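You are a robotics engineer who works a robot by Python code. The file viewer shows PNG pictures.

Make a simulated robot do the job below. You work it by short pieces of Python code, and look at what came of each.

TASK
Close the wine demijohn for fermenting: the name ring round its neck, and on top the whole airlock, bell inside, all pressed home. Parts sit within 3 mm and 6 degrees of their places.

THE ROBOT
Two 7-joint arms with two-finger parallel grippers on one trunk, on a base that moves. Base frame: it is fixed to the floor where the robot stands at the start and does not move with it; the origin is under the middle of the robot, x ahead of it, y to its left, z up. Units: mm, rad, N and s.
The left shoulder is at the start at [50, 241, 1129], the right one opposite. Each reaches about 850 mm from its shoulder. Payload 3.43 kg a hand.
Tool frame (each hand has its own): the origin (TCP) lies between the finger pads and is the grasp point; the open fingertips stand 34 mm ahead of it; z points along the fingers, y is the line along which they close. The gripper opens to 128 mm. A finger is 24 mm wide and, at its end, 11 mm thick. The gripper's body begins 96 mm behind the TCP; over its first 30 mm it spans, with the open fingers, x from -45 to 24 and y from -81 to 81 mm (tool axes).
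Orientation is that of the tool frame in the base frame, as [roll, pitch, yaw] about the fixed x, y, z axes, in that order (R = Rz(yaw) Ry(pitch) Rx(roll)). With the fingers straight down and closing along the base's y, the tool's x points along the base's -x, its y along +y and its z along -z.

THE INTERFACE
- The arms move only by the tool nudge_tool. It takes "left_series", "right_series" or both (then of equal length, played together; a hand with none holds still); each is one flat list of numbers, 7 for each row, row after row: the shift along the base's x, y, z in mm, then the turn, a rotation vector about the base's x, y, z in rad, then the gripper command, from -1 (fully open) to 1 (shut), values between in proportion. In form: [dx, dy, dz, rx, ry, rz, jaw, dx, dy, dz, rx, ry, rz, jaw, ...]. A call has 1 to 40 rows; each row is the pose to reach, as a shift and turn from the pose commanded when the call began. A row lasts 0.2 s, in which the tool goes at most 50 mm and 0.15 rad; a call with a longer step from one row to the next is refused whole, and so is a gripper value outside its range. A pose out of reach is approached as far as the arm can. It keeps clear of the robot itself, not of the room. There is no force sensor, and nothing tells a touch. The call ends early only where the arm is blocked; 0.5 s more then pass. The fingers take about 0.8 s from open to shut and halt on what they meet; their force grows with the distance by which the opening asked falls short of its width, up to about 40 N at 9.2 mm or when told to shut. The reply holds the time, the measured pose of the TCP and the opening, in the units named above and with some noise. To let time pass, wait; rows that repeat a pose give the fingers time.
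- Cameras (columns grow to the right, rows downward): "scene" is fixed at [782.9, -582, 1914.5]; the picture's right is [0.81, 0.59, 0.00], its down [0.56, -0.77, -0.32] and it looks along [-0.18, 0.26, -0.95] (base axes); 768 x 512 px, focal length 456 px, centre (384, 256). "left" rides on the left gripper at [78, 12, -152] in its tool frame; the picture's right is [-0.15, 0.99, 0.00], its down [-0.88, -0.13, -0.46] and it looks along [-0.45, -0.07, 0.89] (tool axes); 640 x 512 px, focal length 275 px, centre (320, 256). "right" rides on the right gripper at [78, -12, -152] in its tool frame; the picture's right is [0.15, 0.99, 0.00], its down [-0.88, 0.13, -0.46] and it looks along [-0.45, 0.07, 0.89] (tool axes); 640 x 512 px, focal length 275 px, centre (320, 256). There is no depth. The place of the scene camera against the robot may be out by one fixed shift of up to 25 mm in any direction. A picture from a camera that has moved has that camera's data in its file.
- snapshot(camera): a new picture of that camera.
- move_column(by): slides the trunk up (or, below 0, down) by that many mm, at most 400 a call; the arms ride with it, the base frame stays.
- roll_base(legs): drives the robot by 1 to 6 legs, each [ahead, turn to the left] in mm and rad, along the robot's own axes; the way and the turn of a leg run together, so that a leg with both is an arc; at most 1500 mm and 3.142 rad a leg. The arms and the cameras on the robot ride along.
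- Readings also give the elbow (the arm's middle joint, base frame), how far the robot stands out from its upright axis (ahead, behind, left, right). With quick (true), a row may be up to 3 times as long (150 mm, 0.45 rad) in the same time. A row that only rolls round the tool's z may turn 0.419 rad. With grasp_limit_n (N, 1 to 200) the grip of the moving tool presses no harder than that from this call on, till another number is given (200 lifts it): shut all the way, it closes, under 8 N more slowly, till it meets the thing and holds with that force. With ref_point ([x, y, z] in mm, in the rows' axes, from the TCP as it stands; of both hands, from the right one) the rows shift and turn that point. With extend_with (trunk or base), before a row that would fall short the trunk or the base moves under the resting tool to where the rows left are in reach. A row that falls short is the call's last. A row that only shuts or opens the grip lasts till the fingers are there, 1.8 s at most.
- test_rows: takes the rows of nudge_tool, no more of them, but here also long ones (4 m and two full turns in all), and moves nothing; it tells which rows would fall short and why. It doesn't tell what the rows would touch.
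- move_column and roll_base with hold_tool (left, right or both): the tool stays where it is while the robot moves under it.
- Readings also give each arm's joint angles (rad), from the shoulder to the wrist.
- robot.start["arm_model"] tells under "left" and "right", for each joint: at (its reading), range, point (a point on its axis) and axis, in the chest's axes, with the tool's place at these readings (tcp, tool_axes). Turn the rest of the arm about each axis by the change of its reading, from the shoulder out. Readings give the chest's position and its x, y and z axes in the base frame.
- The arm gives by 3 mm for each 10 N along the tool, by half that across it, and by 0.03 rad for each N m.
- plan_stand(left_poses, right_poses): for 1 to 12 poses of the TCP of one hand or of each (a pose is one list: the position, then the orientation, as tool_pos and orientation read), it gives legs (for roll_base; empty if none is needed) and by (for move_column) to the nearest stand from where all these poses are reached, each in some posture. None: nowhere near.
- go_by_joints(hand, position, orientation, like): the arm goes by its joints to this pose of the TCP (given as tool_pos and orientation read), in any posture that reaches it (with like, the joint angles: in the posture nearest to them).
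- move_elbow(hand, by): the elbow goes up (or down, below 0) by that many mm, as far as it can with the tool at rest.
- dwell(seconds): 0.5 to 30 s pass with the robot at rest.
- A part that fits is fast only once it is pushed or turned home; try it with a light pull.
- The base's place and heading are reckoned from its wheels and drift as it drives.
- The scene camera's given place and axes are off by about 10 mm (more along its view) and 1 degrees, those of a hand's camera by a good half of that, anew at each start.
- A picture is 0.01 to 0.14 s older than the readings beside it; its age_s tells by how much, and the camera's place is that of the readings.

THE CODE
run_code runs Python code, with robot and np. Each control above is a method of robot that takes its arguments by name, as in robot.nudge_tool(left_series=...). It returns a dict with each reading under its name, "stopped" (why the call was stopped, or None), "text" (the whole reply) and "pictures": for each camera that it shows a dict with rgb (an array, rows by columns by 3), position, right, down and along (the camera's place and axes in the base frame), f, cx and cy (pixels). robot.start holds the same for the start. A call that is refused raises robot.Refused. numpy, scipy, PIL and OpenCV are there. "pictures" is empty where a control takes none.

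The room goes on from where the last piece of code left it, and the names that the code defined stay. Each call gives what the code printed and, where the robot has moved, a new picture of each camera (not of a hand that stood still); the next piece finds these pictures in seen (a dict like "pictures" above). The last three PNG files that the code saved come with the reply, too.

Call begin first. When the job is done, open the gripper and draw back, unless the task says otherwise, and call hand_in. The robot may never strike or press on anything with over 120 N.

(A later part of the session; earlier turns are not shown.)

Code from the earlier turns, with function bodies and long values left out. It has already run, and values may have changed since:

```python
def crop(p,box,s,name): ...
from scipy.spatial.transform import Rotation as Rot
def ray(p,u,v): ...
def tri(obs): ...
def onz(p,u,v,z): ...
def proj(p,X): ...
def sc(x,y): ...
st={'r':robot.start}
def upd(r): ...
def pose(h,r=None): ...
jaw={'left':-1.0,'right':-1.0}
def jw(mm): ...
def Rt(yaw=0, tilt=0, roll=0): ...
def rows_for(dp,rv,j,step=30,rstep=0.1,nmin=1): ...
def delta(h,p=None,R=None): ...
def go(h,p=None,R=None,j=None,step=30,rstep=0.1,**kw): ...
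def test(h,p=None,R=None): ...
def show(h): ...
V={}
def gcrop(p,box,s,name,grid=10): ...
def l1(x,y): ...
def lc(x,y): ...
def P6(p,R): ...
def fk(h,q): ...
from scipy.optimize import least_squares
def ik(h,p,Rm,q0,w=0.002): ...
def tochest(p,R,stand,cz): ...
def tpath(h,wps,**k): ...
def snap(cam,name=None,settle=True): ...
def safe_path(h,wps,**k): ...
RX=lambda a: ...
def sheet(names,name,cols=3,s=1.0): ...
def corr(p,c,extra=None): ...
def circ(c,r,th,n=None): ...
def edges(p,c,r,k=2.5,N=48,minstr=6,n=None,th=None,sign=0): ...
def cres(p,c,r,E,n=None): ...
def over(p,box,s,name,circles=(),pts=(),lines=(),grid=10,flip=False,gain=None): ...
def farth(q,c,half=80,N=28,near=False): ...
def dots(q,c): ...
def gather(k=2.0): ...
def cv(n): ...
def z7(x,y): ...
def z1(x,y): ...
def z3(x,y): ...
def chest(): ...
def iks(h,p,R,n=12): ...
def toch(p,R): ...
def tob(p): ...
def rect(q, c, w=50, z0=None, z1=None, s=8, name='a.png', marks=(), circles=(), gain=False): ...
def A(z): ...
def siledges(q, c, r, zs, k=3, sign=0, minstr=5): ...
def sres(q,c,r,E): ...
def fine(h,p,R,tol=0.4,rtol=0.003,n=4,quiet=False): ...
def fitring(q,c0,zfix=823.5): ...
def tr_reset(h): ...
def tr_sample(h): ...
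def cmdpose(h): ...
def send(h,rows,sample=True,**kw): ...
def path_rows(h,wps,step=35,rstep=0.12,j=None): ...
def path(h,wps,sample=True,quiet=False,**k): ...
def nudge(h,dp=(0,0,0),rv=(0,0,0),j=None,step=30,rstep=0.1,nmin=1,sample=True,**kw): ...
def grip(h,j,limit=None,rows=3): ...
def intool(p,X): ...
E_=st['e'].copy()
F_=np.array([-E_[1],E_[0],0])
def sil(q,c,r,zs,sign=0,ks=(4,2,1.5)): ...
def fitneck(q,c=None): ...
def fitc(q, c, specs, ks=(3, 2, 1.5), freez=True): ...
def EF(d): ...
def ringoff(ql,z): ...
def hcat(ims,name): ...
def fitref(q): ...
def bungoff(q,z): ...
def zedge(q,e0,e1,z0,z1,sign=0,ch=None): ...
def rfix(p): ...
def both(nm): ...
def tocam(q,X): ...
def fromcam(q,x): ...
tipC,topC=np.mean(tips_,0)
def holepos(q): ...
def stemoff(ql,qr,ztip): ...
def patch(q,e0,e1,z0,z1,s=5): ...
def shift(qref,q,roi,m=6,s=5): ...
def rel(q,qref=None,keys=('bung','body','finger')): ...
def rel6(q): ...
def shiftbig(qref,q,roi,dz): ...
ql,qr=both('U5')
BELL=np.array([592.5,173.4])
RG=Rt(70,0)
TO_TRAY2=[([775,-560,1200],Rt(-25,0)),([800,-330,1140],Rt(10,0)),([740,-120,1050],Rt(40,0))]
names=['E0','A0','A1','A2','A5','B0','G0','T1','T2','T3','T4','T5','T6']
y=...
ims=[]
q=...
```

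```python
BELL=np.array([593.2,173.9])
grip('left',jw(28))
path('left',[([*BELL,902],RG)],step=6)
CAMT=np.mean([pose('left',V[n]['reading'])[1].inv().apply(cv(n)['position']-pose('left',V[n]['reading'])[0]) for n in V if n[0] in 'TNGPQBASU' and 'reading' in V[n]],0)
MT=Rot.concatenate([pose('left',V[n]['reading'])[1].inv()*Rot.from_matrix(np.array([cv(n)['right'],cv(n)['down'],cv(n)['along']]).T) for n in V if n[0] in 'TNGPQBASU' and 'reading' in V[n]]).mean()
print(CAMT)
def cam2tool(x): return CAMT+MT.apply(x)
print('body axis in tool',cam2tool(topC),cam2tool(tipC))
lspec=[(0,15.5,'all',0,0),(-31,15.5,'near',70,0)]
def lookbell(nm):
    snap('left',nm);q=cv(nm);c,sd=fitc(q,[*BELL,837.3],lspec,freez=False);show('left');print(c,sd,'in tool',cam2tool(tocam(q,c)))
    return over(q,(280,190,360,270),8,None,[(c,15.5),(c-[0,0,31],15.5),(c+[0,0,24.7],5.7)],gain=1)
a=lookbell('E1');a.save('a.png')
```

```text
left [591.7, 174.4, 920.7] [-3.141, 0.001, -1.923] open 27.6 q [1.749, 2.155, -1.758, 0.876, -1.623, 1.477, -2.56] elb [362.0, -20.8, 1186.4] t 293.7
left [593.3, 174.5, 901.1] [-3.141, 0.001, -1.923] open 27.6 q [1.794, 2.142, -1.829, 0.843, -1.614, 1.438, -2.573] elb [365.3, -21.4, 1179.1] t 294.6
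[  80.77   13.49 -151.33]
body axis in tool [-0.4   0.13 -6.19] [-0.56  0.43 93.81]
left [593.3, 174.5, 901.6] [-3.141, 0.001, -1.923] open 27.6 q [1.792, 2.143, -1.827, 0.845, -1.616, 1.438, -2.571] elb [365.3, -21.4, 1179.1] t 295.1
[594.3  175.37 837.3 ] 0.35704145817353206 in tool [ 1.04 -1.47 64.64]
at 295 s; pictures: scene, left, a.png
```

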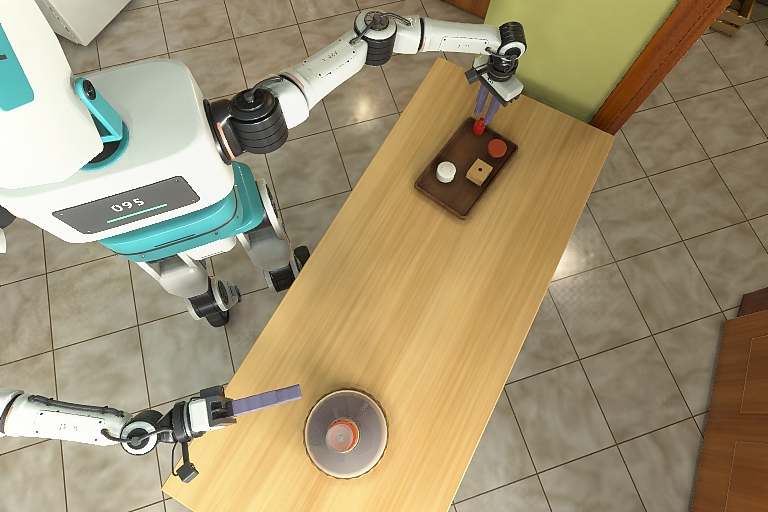

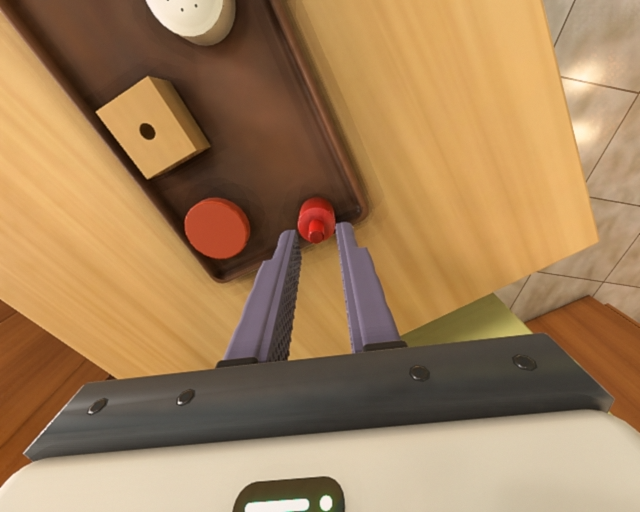

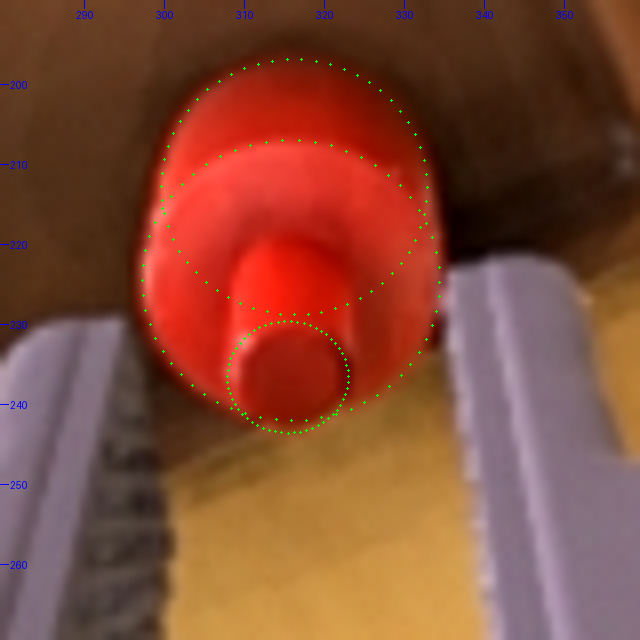

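```python
d=RG.apply([0.9,-1.3,0]);nudge('left',d+[0,0,-15],step=4)
a=lookbell('E2')
grip('left',1.0,limit=14)
b=lookbell('E3');hcat([a,b],'a.png')
```

```text
left [593.2, 172.9, 886.4] [-3.141, 0.001, -1.923] open 27.6 q [1.827, 2.14, -1.883, 0.834, -1.611, 1.407, -2.573] elb [367.4, -22.9, 1171.0] t 296.8
[594.27 173.   837.3 ] 0.43742460659684895 in tool [-0.19 -0.32 49.35]
left [593.2, 172.9, 886.4] [3.139, 0.0, -1.915] open 10.9 q [1.827, 2.14, -1.883, 0.834, -1.611, 1.407, -2.564] elb [371.9, -19.3, 1171.2] t 298.7
left [593.2, 172.9, 886.4] [3.139, 0.0, -1.915] open 10.9 q [1.827, 2.14, -1.883, 0.834, -1.611, 1.407, -2.564] elb [371.9, -19.3, 1171.2] t 299.2
[593.35 174.97 837.3 ] 0.5746705144868387 in tool [-0.11  0.12 49.02]
at 299 s; pictures: scene, left, a.png
```

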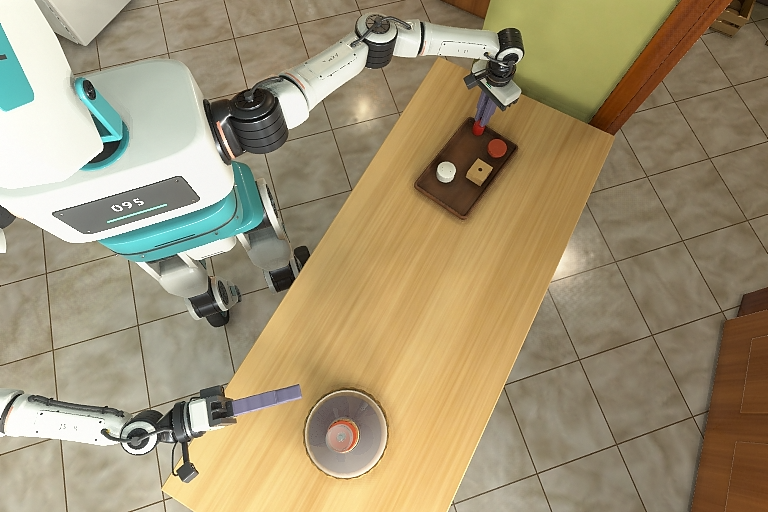

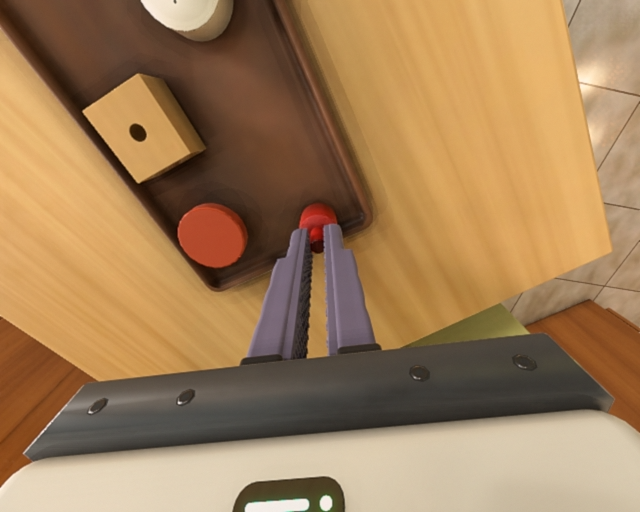

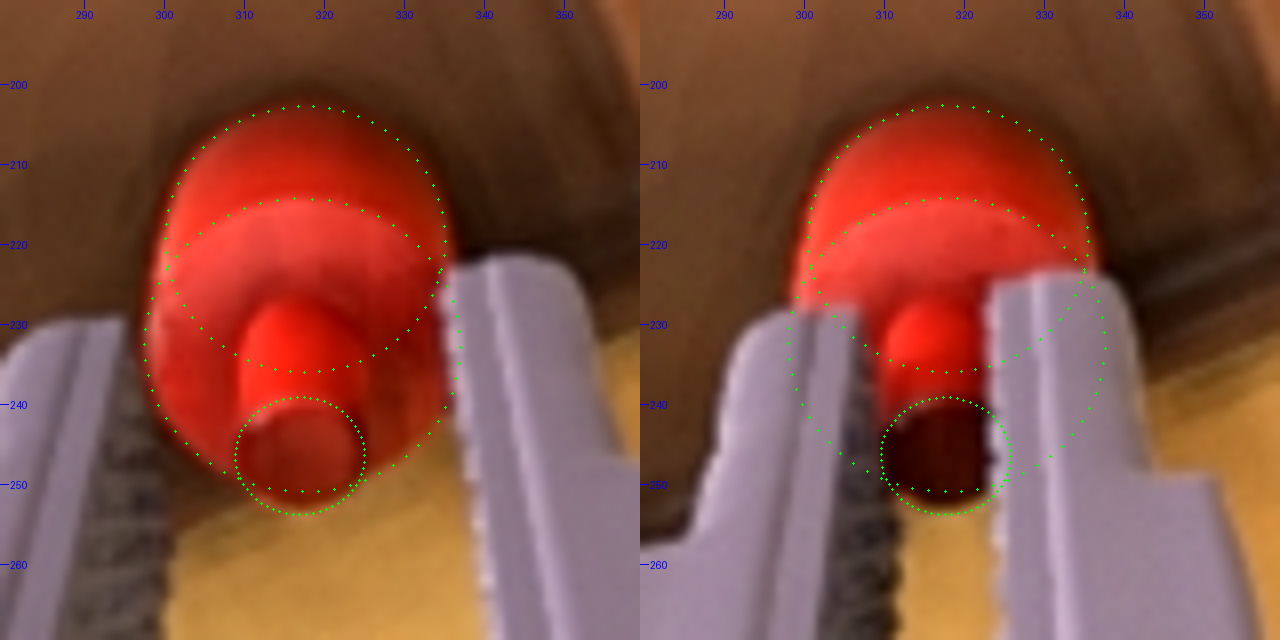

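```python
nudge('left',[0,0,20],step=5)
path('left',[([*BELL,985],RG)],step=15)
safe_path('left',[([630,90,1010],Rt(60,0)),([740,-120,1090],Rt(40,0)),([800,-330,1160],Rt(10,0)),([770,-520,1200],Rt(-20,0))])
AXT=np.array([754.6,-683.0])
for z in (1225,1232,1240):
  for tl in (0,3,6):
    R=Rt(-40,tl);p=np.r_[AXT,z-80.5]-R.apply([0,0,80.5])
    print(z,tl,tpath('left',[([760,-600,z],Rt(-30,tl)),(p,R)]))
```

```text
left [593.4, 174.1, 985.4] [3.139, 0.0, -1.915] open 10.9 q [1.625, 2.154, -1.559, 0.899, -1.63, 1.595, -2.539] elb [361.3, -17.3, 1213.1] t 302.1
left [769.6, -520.2, 1198.9] [-3.139, 0.0, 2.797] open 10.9 q [2.075, 0.78, -1.712, 1.185, -1.314, 1.902, -2.431] elb [612.0, -284.5, 1330.7] t 307.8
1225 0 (6, 'every row is in reach')
1225 3 (6, 'every row is in reach')
1225 6 (6, 'every row is in reach')
1232 0 (6, 'every row is in reach')
1232 3 (6, 'every row is in reach')
1232 6 (6, 'every row is in reach')
1240 0 (6, 'every row is in reach')
1240 3 (6, 'every row is in reach')
1240 6 (6, 'every row is in reach')
at 308 s; pictures: scene, left
```

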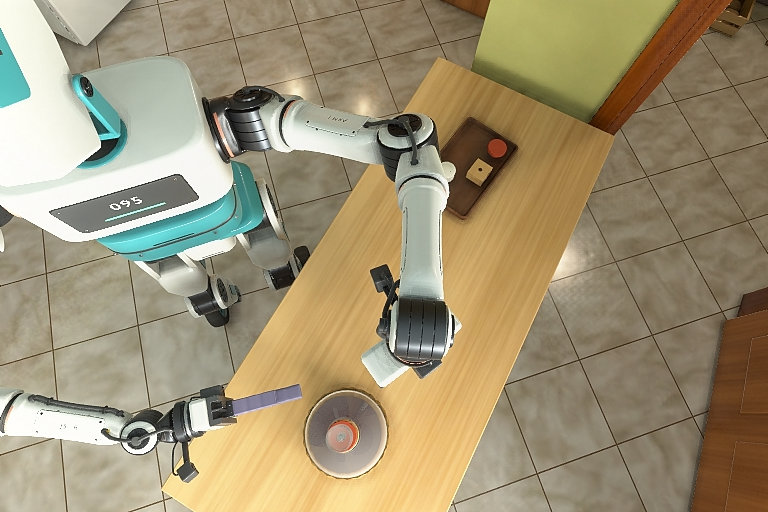

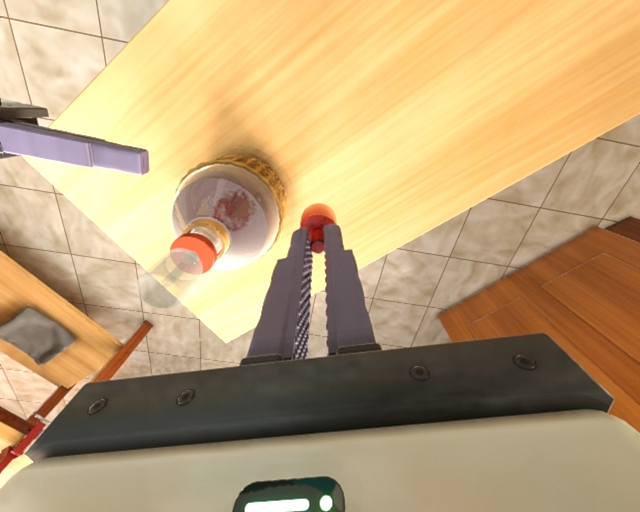

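```python
RP2=Rt(-38,0)
safe_path('left',[([760,-590,1233],Rt(-30,0)),([*(AXT+55*F_[:2]),1233],RP2)],step=20)
ql,qr=both('F0');print(st['r']['chest position'])
rect(qr,A(1050),45,1110,1220,8,'b.png',marks=[A(1139)])
```

```text
NOT OK 8 left hand would fall short: row 8 (row 8: joint 6, 7 at its end (1 is at the shoulder); short by 10.0 mm and 0.017 rad; no clear posture reaches the last pose from here; it does with the base 100.0 mm ahead and 0.0 to the left; it does with the tool turned by [-0.157, -0.209, 0.0] rad about the base axes; with extend_with the robot looks for a place from which the rows are in reach)
left [769.5, -520.4, 1199.3] [-3.137, 0.001, 2.796] open 10.9 q [2.077, 0.782, -1.71, 1.187, -1.314, 1.902, -2.431] elb [614.8, -282.4, 1334.4] t 308.3
[144.3, -493.6, 1221.3]
at 308 s; pictures: scene, b.png
```

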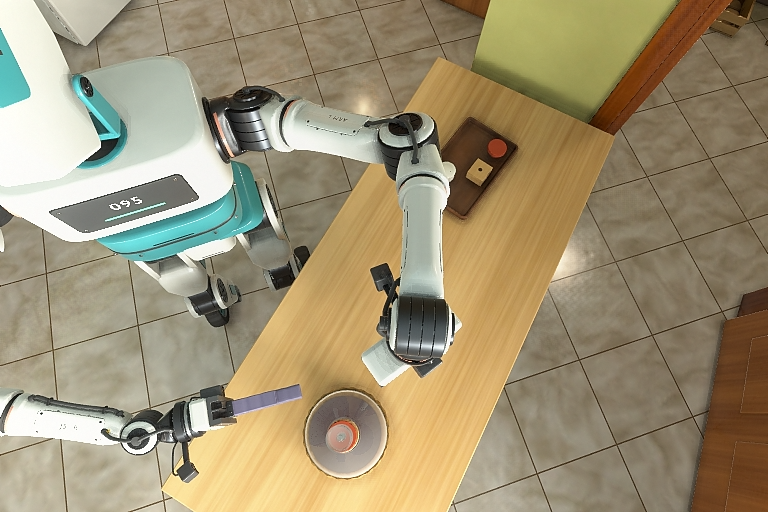

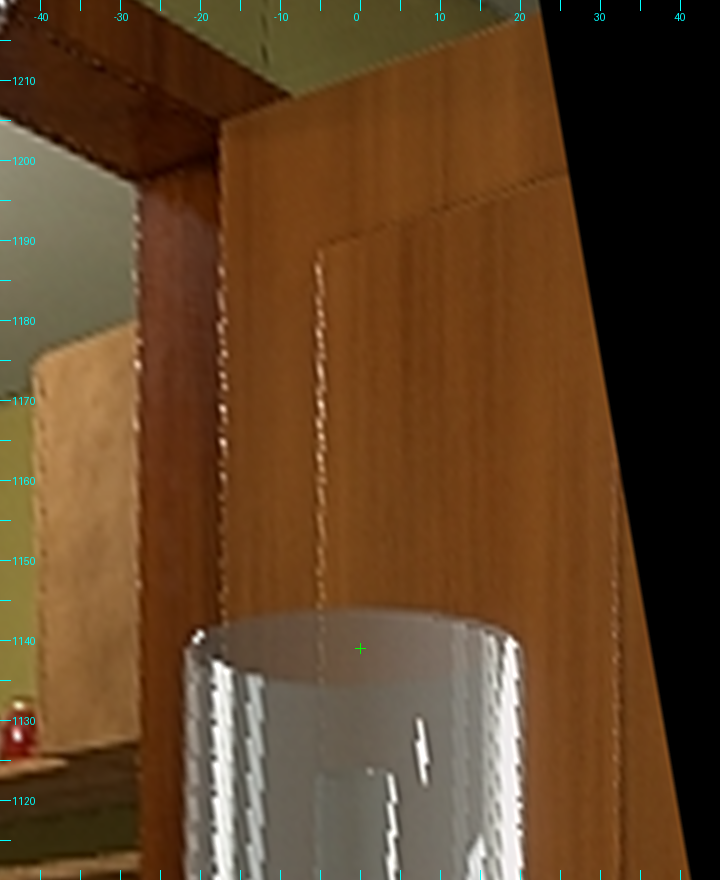

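```python
def bellpose(xy,zb,tl,yaw=-36):
    R=Rt(yaw,tl);return np.r_[xy,zb]-R.apply([0,0,80.5]),R
for zb,tl in [(1150,0),(1150,3),(1142,0),(1142,2),(1130,0)]:
    p,R=bellpose(AXT,zb,tl);pc,Rc=toch(p,R);q_,e,er=ik('left',pc,Rc,np.array([1.943,0.232,-1.613,0.599,-1.401,1.895,-2.826]));print(zb,tl,q_,round(e,1),round(er,3))
safe_path('left',[([745,-570,1225],Rt(-28,3)),bellpose(AXT-45*E_[:2],1151,3)],step=20)
ql,qr=both('F0');print(st['r']['chest position'])
rect(qr,A(1050),75,1110,1230,6,'b.png',marks=[A(1139)])
```

```text
1150 0 [ 2.    0.12 -1.67  0.36 -1.37  1.96 -2.88] 0.0 0.0
1150 3 [ 2.01  0.25 -1.6   0.63 -1.4   1.91 -2.73] 0.0 0.0
1142 0 [ 1.99  0.16 -1.62  0.44 -1.41  1.95 -2.84] 0.0 0.0
1142 2 [ 1.99  0.24 -1.61  0.61 -1.4   1.91 -2.75] 0.0 0.0
1130 0 [ 1.97  0.2  -1.62  0.52 -1.4   1.92 -2.79] 0.0 0.0
left [718.3, -648.1, 1231.8] [-3.14, 0.049, 2.519] open 10.9 q [2.058, 0.443, -1.628, 1.004, -1.299, 1.894, -2.539] elb [599.6, -383.2, 1357.8] t 310.5
left [718.4, -647.8, 1232.0] [-3.138, 0.05, 2.519] open 10.9 q [2.059, 0.445, -1.627, 1.005, -1.299, 1.892, -2.538] elb [601.7, -383.9, 1354.9] t 311.0
[144.3, -493.5, 1221.3]
at 311 s; pictures: scene, left, b.png
```

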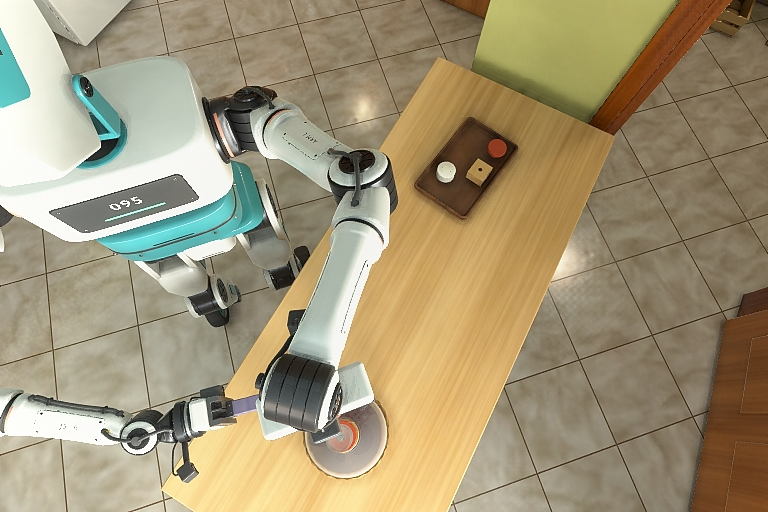

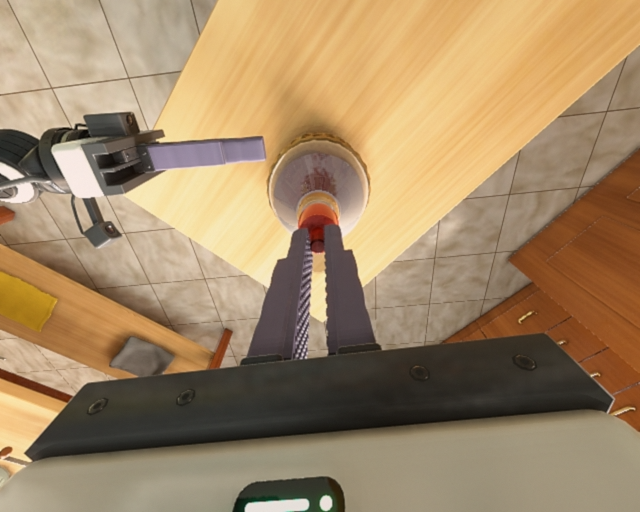

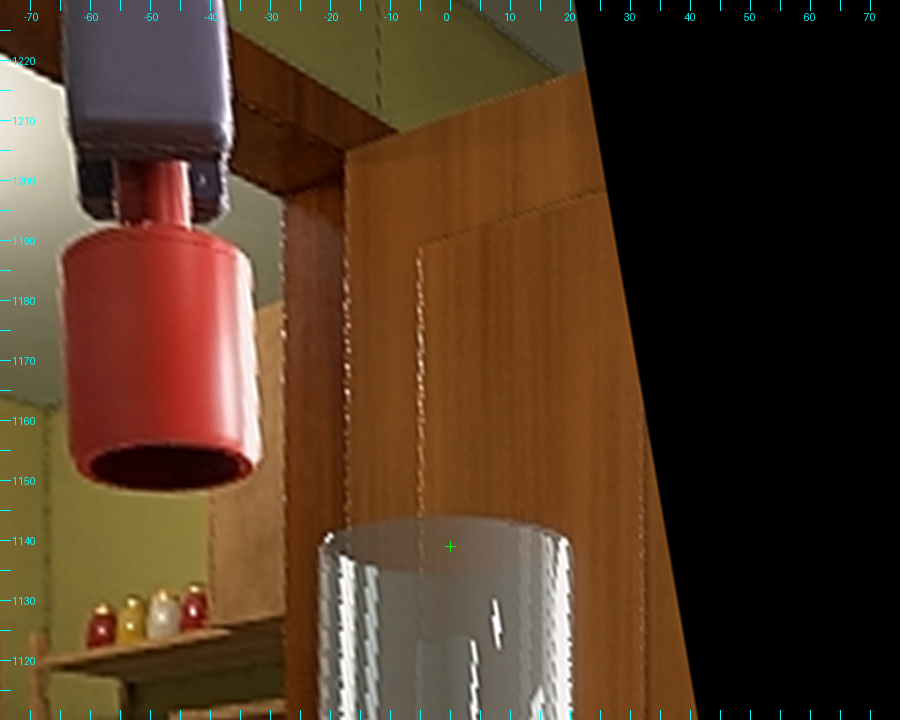

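```python
bellC=MT.inv().apply(np.array([-0.1,0.15,80.3])-CAMT)
BT=AXT+1.0*E_[:2]
safe_path('left',[bellpose(BT,1149,2.5),bellpose(BT,1143,2)],step=8)
def bellview(nm,z0=1100,z1=1200):
    ql,qr=both(nm);print('left: bell bottom',EF(fromcam(ql,bellC)[:2]-fitref(ql)),fromcam(ql,bellC)[2],rel6(qr))
    return rect(qr,A(1050),35,z0,z1,8,None,marks=[A(1139),A(1123)]),over(ql,(275,170,365,270),8,None,[([*fitref(ql),1138],20.85),([*fitref(ql),1138],18.3)],gain=1)
hcat(bellview('F1'),'b.png')
```

```text
left [753.4, -682.4, 1221.9] [-3.141, 0.035, 2.513] open 10.9 q [2.005, 0.227, -1.656, 0.583, -1.356, 1.895, -2.768] elb [580.5, -450.2, 1348.6] t 312.8
left [753.5, -682.2, 1222.2] [3.141, 0.039, 2.512] open 10.9 q [2.005, 0.227, -1.656, 0.583, -1.356, 1.895, -2.766] elb [580.5, -450.2, 1348.6] t 313.3
left: bell bottom [ 1.35 -0.13] 1142.7674943607472  ring [-0.15  0.17] bungL [-0.   -0.01] bungR [-0.03  0.02]
at 313 s; pictures: scene, left, b.png
```

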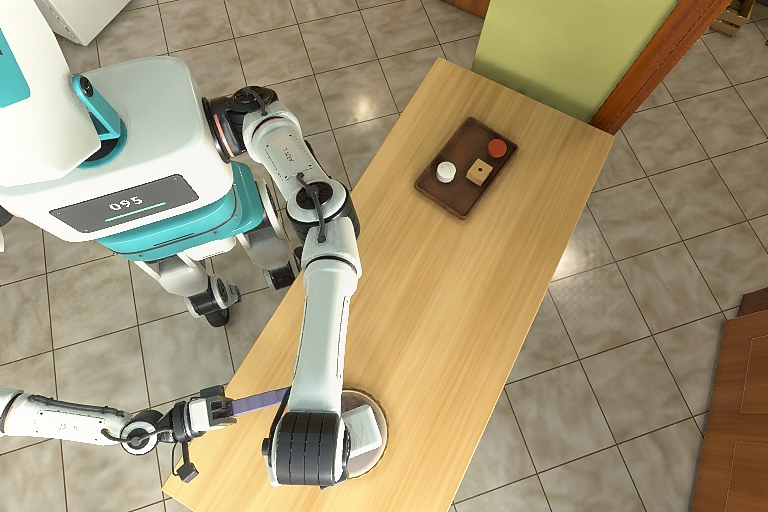

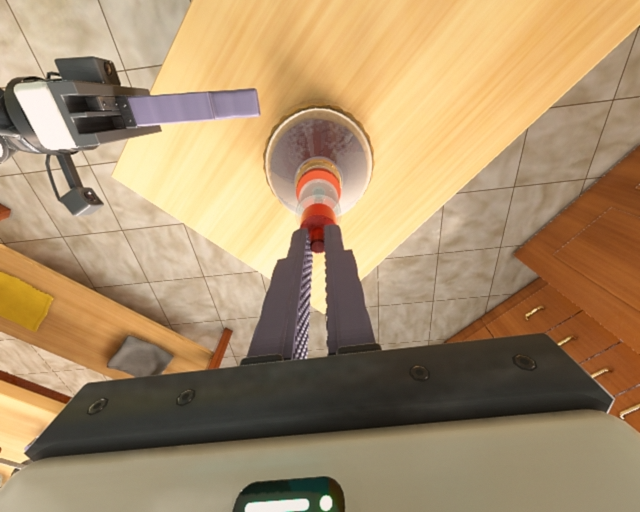

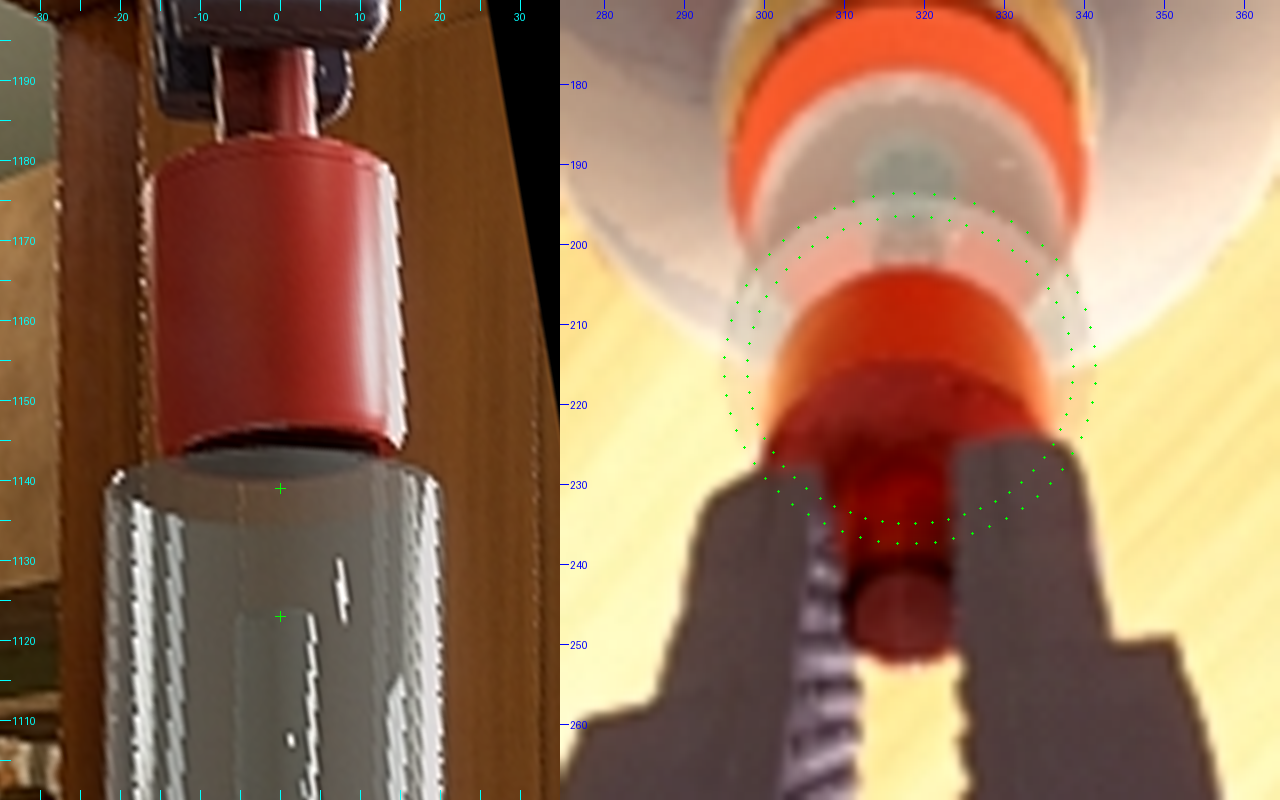

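```python
BT=BT-0.9*E_[:2]
safe_path('left',[bellpose(BT,1136,1.5),bellpose(BT,1122,0.3)],step=3)
a,b=bellview('F2',1085,1185)
hcat([a,b],'b.png')
```

```text
left [753.6, -683.9, 1202.4] [3.137, 0.0, 2.511] open 10.9 q [1.969, 0.213, -1.663, 0.559, -1.358, 1.895, -2.779] elb [580.9, -456.9, 1339.5] t 315.3
left [753.7, -683.6, 1202.6] [3.137, 0.002, 2.511] open 10.9 q [1.969, 0.213, -1.663, 0.559, -1.358, 1.895, -2.779] elb [580.9, -456.9, 1339.5] t 315.8
left: bell bottom [-0.19 -0.84] 1121.684568545211  ring [-0.17  0.18] bungL [ 0.02 -0.01] bungR [-0.04  0.03]
at 316 s; pictures: scene, left, b.png
```

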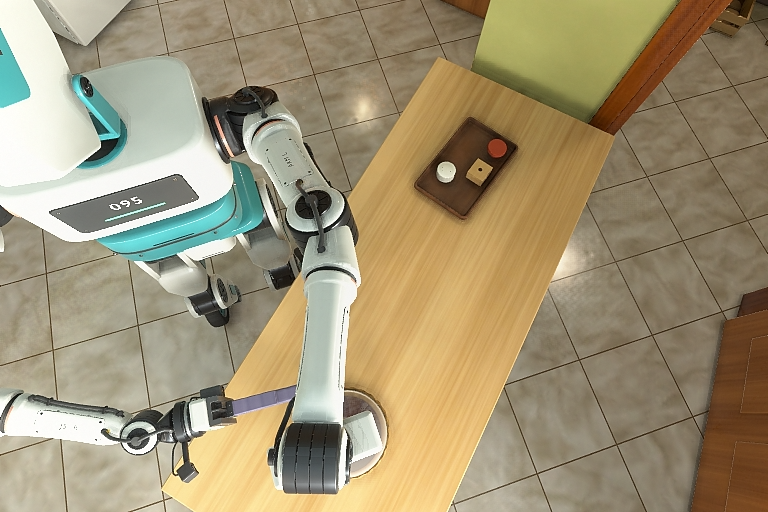

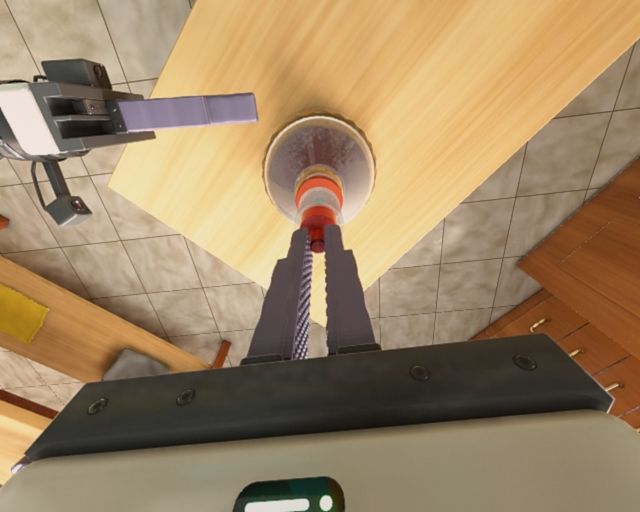

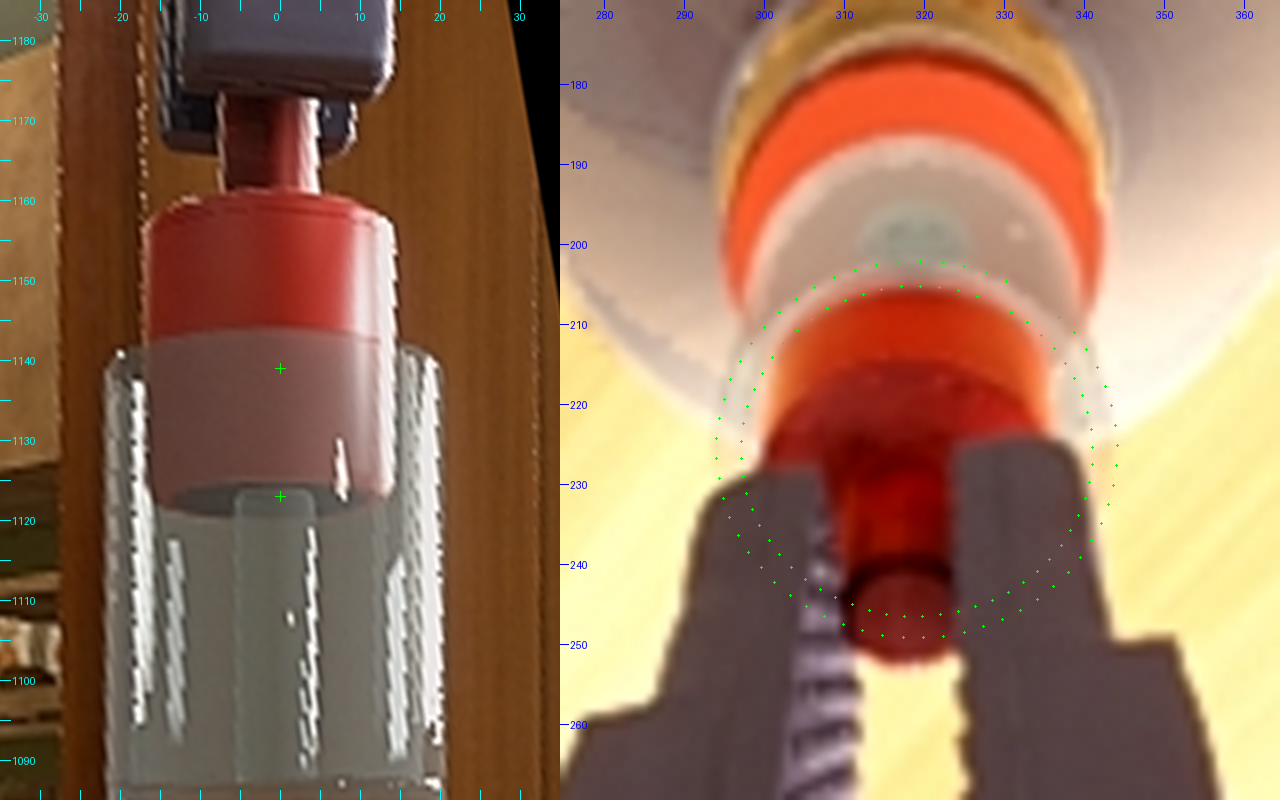

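```python
nudge('left',0.5*F_+0.2*E_+[0,0,-26],step=3)
a,b=bellview('F3',1075,1175)
hcat([a,b],'b.png')
```

```text
left [755.0, -682.5, 1177.1] [3.137, 0.002, 2.511] open 10.9 q [1.932, 0.269, -1.662, 0.672, -1.36, 1.847, -2.726] elb [592.1, -445.0, 1326.3] t 318.3
left: bell bottom [0.1  0.46] 1096.6393820799447  ring [-0.12  0.16] bungL [-0.  0.] bungR [-0.02  0.02]
at 318 s; pictures: scene, left, b.png
```

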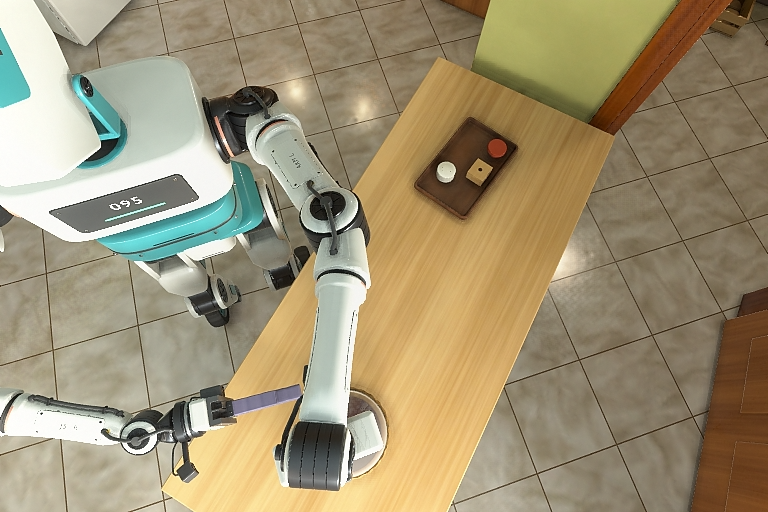

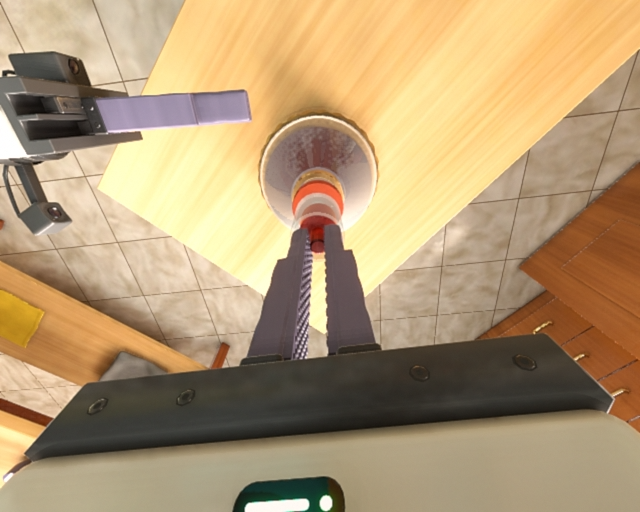

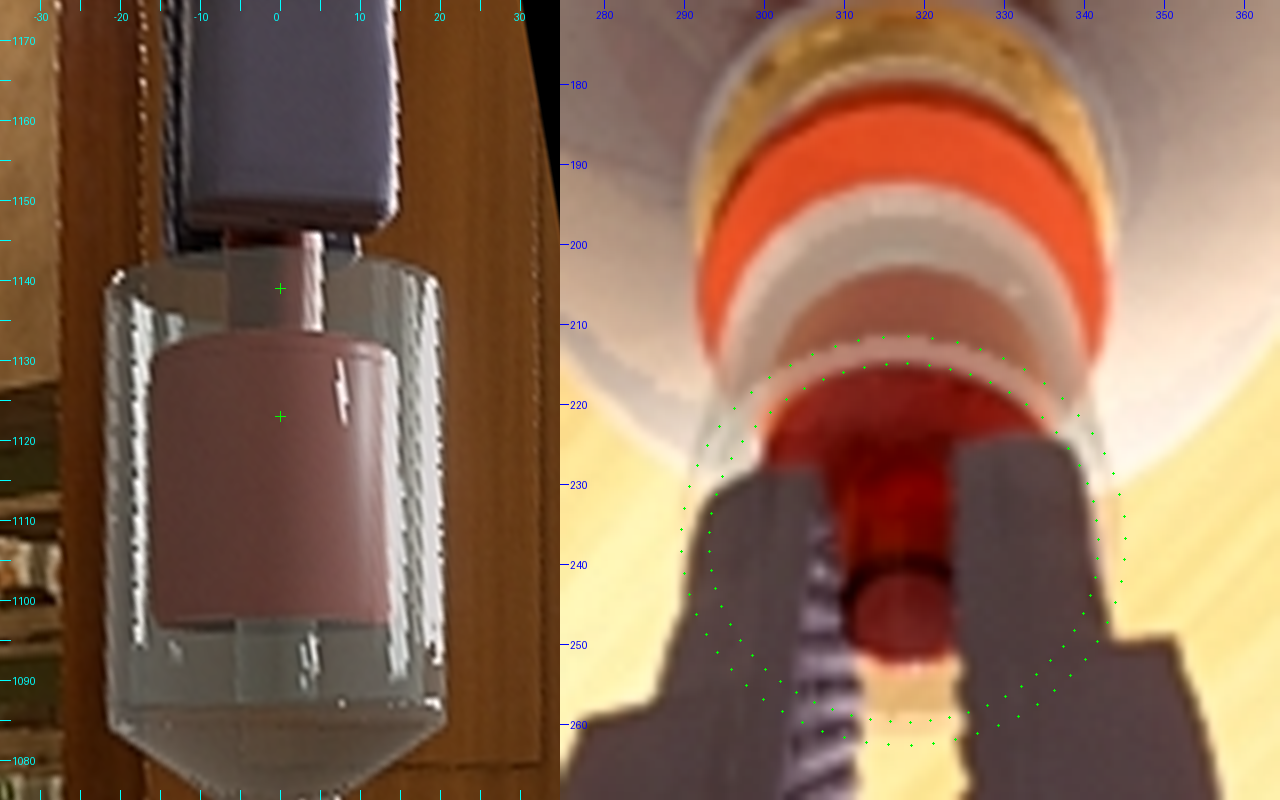

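```python
qF3=rfix(V['RF3']);ims=[]
for i,dz in enumerate([-2,-1.7]):
    nudge('left',[0,0,dz],step=1,sample=False)
    ql,qr=both('F4%d'%i)
    print(rel6(qr),'bell',shift(qF3,qr,(-18,16,1093,1103)),'finger',shift(qF3,qr,(-13,16,1148,1156)))
    ims.append(rect(qr,A(1050),30,1075,1165,8,None,marks=[A(1139),A(1123)]))
hcat(ims,'b.png')
```

```text
left [756.4, -681.9, 1174.8] [3.137, 0.002, 2.511] open 10.9 q [1.929, 0.274, -1.662, 0.682, -1.36, 1.841, -2.721] elb [593.9, -443.2, 1325.2] t 319.5
 ring [-0.14  0.16] bungL [ 0.01 -0.  ] bungR [-0.04  0.02] bell [-0.03 -1.91] finger [-0.03 -2.65]
left [755.5, -682.5, 1172.3] [3.137, 0.002, 2.511] open 10.9 q [1.927, 0.276, -1.662, 0.688, -1.36, 1.84, -2.717] elb [596.1, -443.3, 1326.5] t 320.8
 ring [-0.13  0.14] bungL [-0.  0.] bungR [-0.02  0.02] bell [-0.02 -3.23] finger [ 0.01 -3.99]
at 321 s; pictures: scene, left, b.png
```

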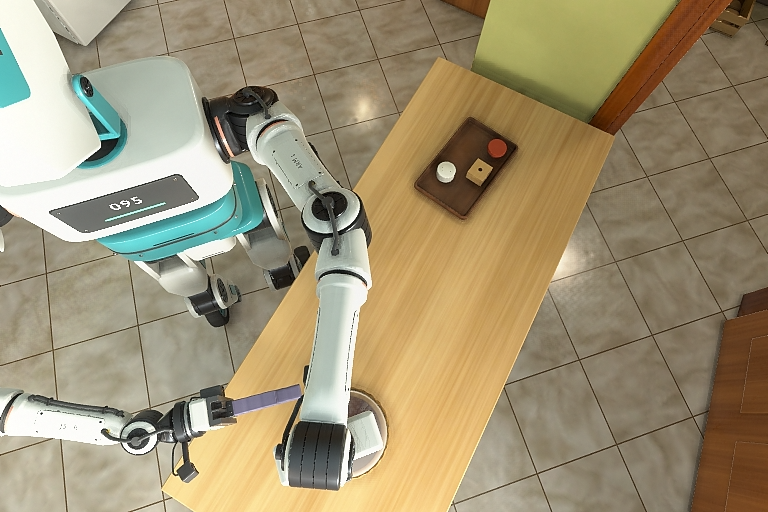

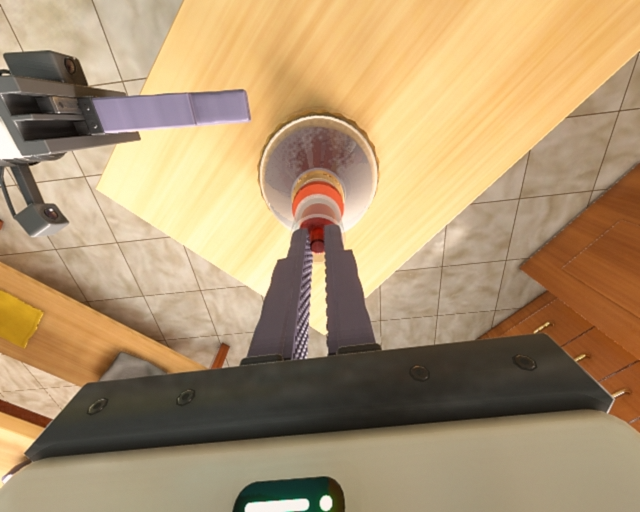

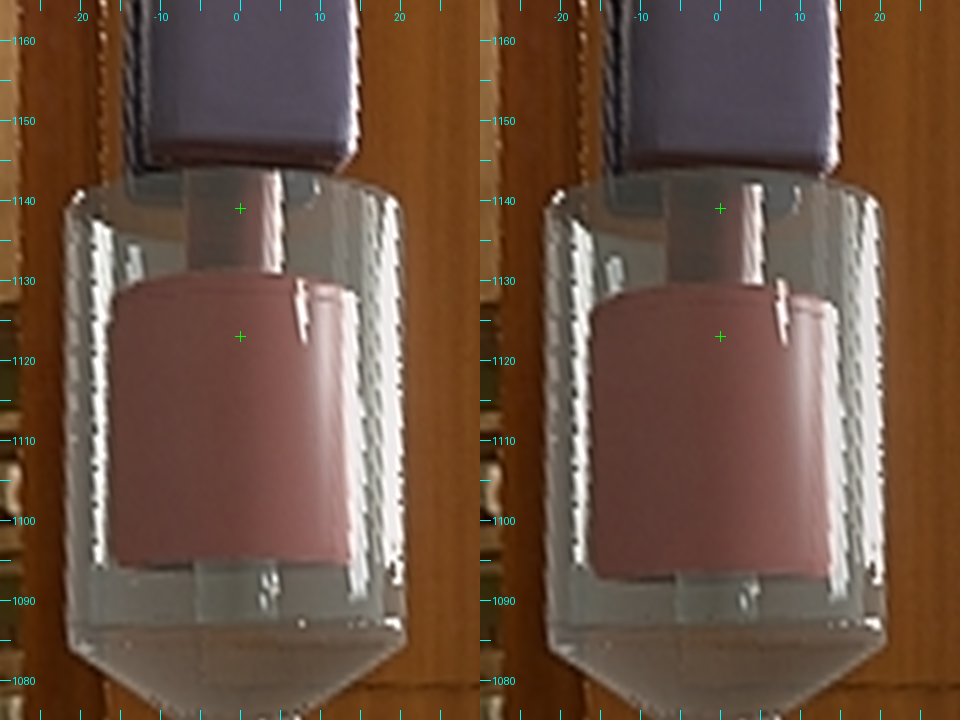

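```python
grip('left',jw(26))
ql,qr=both('F5');print('bell',shift(qF3,qr,(-18,16,1093,1103),m=12))
a=rect(qr,A(1050),30,1075,1165,8,None,marks=[A(1139),A(1123)])
nudge('left',[0,0,30],step=5)
grip('left',jw(66))
ql,qr=both('F6');print(rel6(qr),'bell',shift(qF3,qr,(-18,16,1093,1103),m=12))
b=rect(qr,A(1050),30,1075,1165,8,None,marks=[A(1139),A(1123)])
c=over(ql,(275,170,365,260),8,None,[([*fitref(ql),1138],20.85),([*fitref(ql),1126],15.5),([*fitref(ql),1150],5.7)],gain=1)
hcat([a,b,c],'b.png')
```

```text
left [755.5, -682.5, 1172.3] [3.137, 0.002, 2.511] open 25.7 q [1.927, 0.276, -1.662, 0.688, -1.36, 1.84, -2.717] elb [596.1, -443.3, 1326.5] t 321.9
left [755.4, -682.5, 1172.3] [3.137, 0.002, 2.511] open 25.7 q [1.927, 0.276, -1.662, 0.688, -1.36, 1.84, -2.717] elb [596.1, -443.3, 1326.5] t 322.4
bell [-0.01 -3.36]
left [754.0, -682.4, 1202.8] [3.137, 0.0, 2.511] open 65.8 q [1.967, 0.211, -1.658, 0.553, -1.363, 1.899, -2.782] elb [582.3, -459.3, 1339.1] t 325.4
left [754.0, -682.4, 1202.8] [3.137, 0.0, 2.511] open 65.8 q [1.967, 0.211, -1.658, 0.553, -1.363, 1.899, -2.782] elb [582.3, -459.3, 1339.1] t 325.9
 ring [-0.12  0.15] bungL [-0.  0.] bungR [-0.02  0.03] bell [-0.02 -3.37]
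at 326 s; pictures: scene, left, b.png
```

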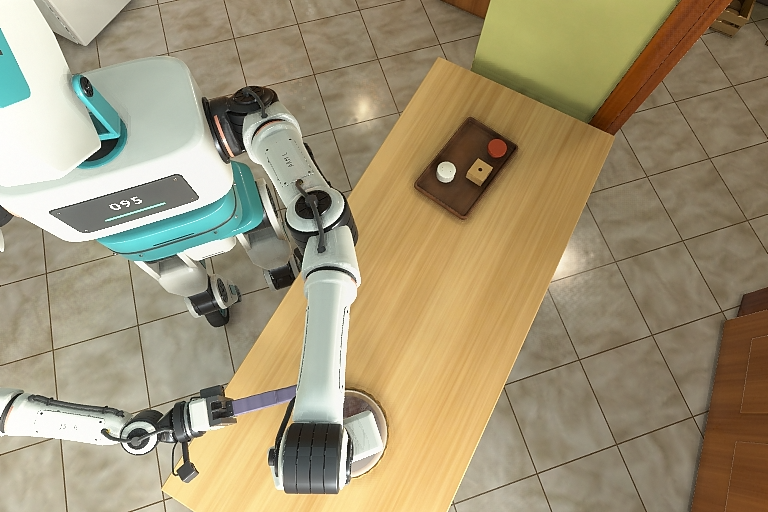

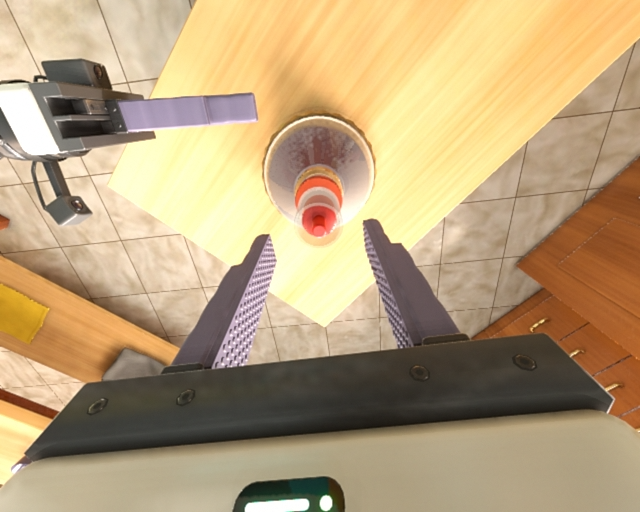

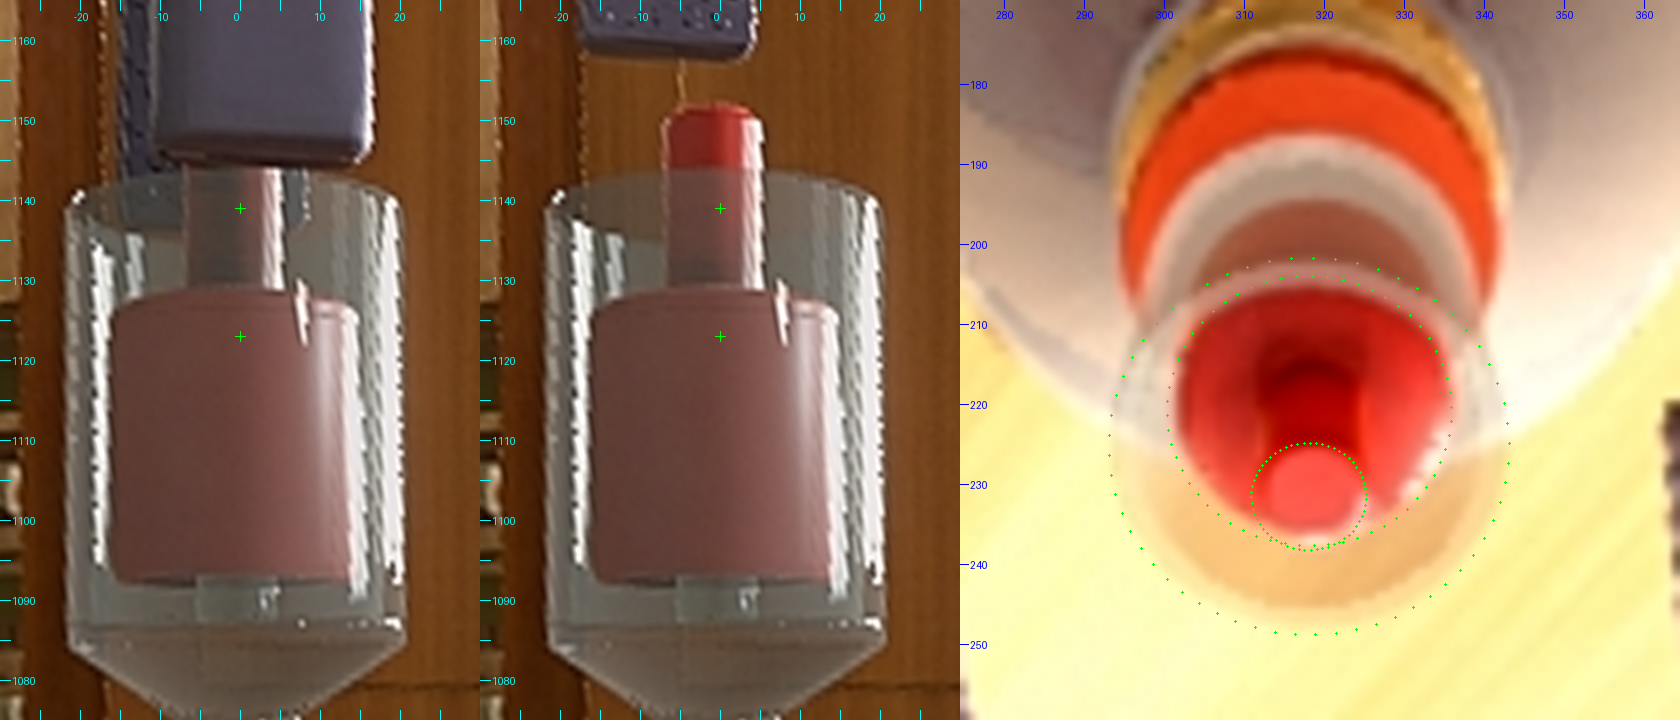

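```python
CAP=np.array([590.7,2.3]);RG=Rt(50,0)
safe_path('left',[([750,-640,1210],Rt(-33,1))]+TO_TRAY2+[([*CAP,985],RG)])
path('left',[([*CAP,882],RG)],step=12)
cspec=[(0,24.8,'far',85,-1),(-26,24.8,'near',60,-1)]
def lookcap(nm):
    snap('left',nm);q=cv(nm);c,sd=fitc(q,[*CAP,832.6],cspec,freez=False);show('left');t=cam2tool(tocam(q,c));print(c,sd,'in tool',t)
    return c,t,over(q,(260,170,380,300),7,None,[(c,24.8),(c-[0,0,26],24.8)],gain=1)
c,t,a=lookcap('C0');a.save('a.png')
```

```text
left [591.2, 0.6, 985.6] [-3.141, -0.003, -2.269] open 65.8 q [1.677, 2.381, -1.585, 1.754, -1.635, 1.646, -2.267] elb [291.9, -19.5, 1200.8] t 331.4
left [590.1, 2.2, 883.3] [3.139, -0.001, -2.267] open 65.8 q [1.785, 2.374, -1.918, 1.686, -1.751, 1.4, -2.281] elb [299.3, -23.6, 1173.4] t 333.5
left [590.1, 2.1, 883.6] [3.141, -0.001, -2.267] open 65.8 q [1.785, 2.375, -1.916, 1.688, -1.749, 1.4, -2.281] elb [294.9, -21.8, 1175.5] t 334.0
[591.34   1.94 832.6 ] 0.14147067255676096 in tool [ 0.85 -0.71 49.86]
at 334 s; pictures: scene, left, a.png
```

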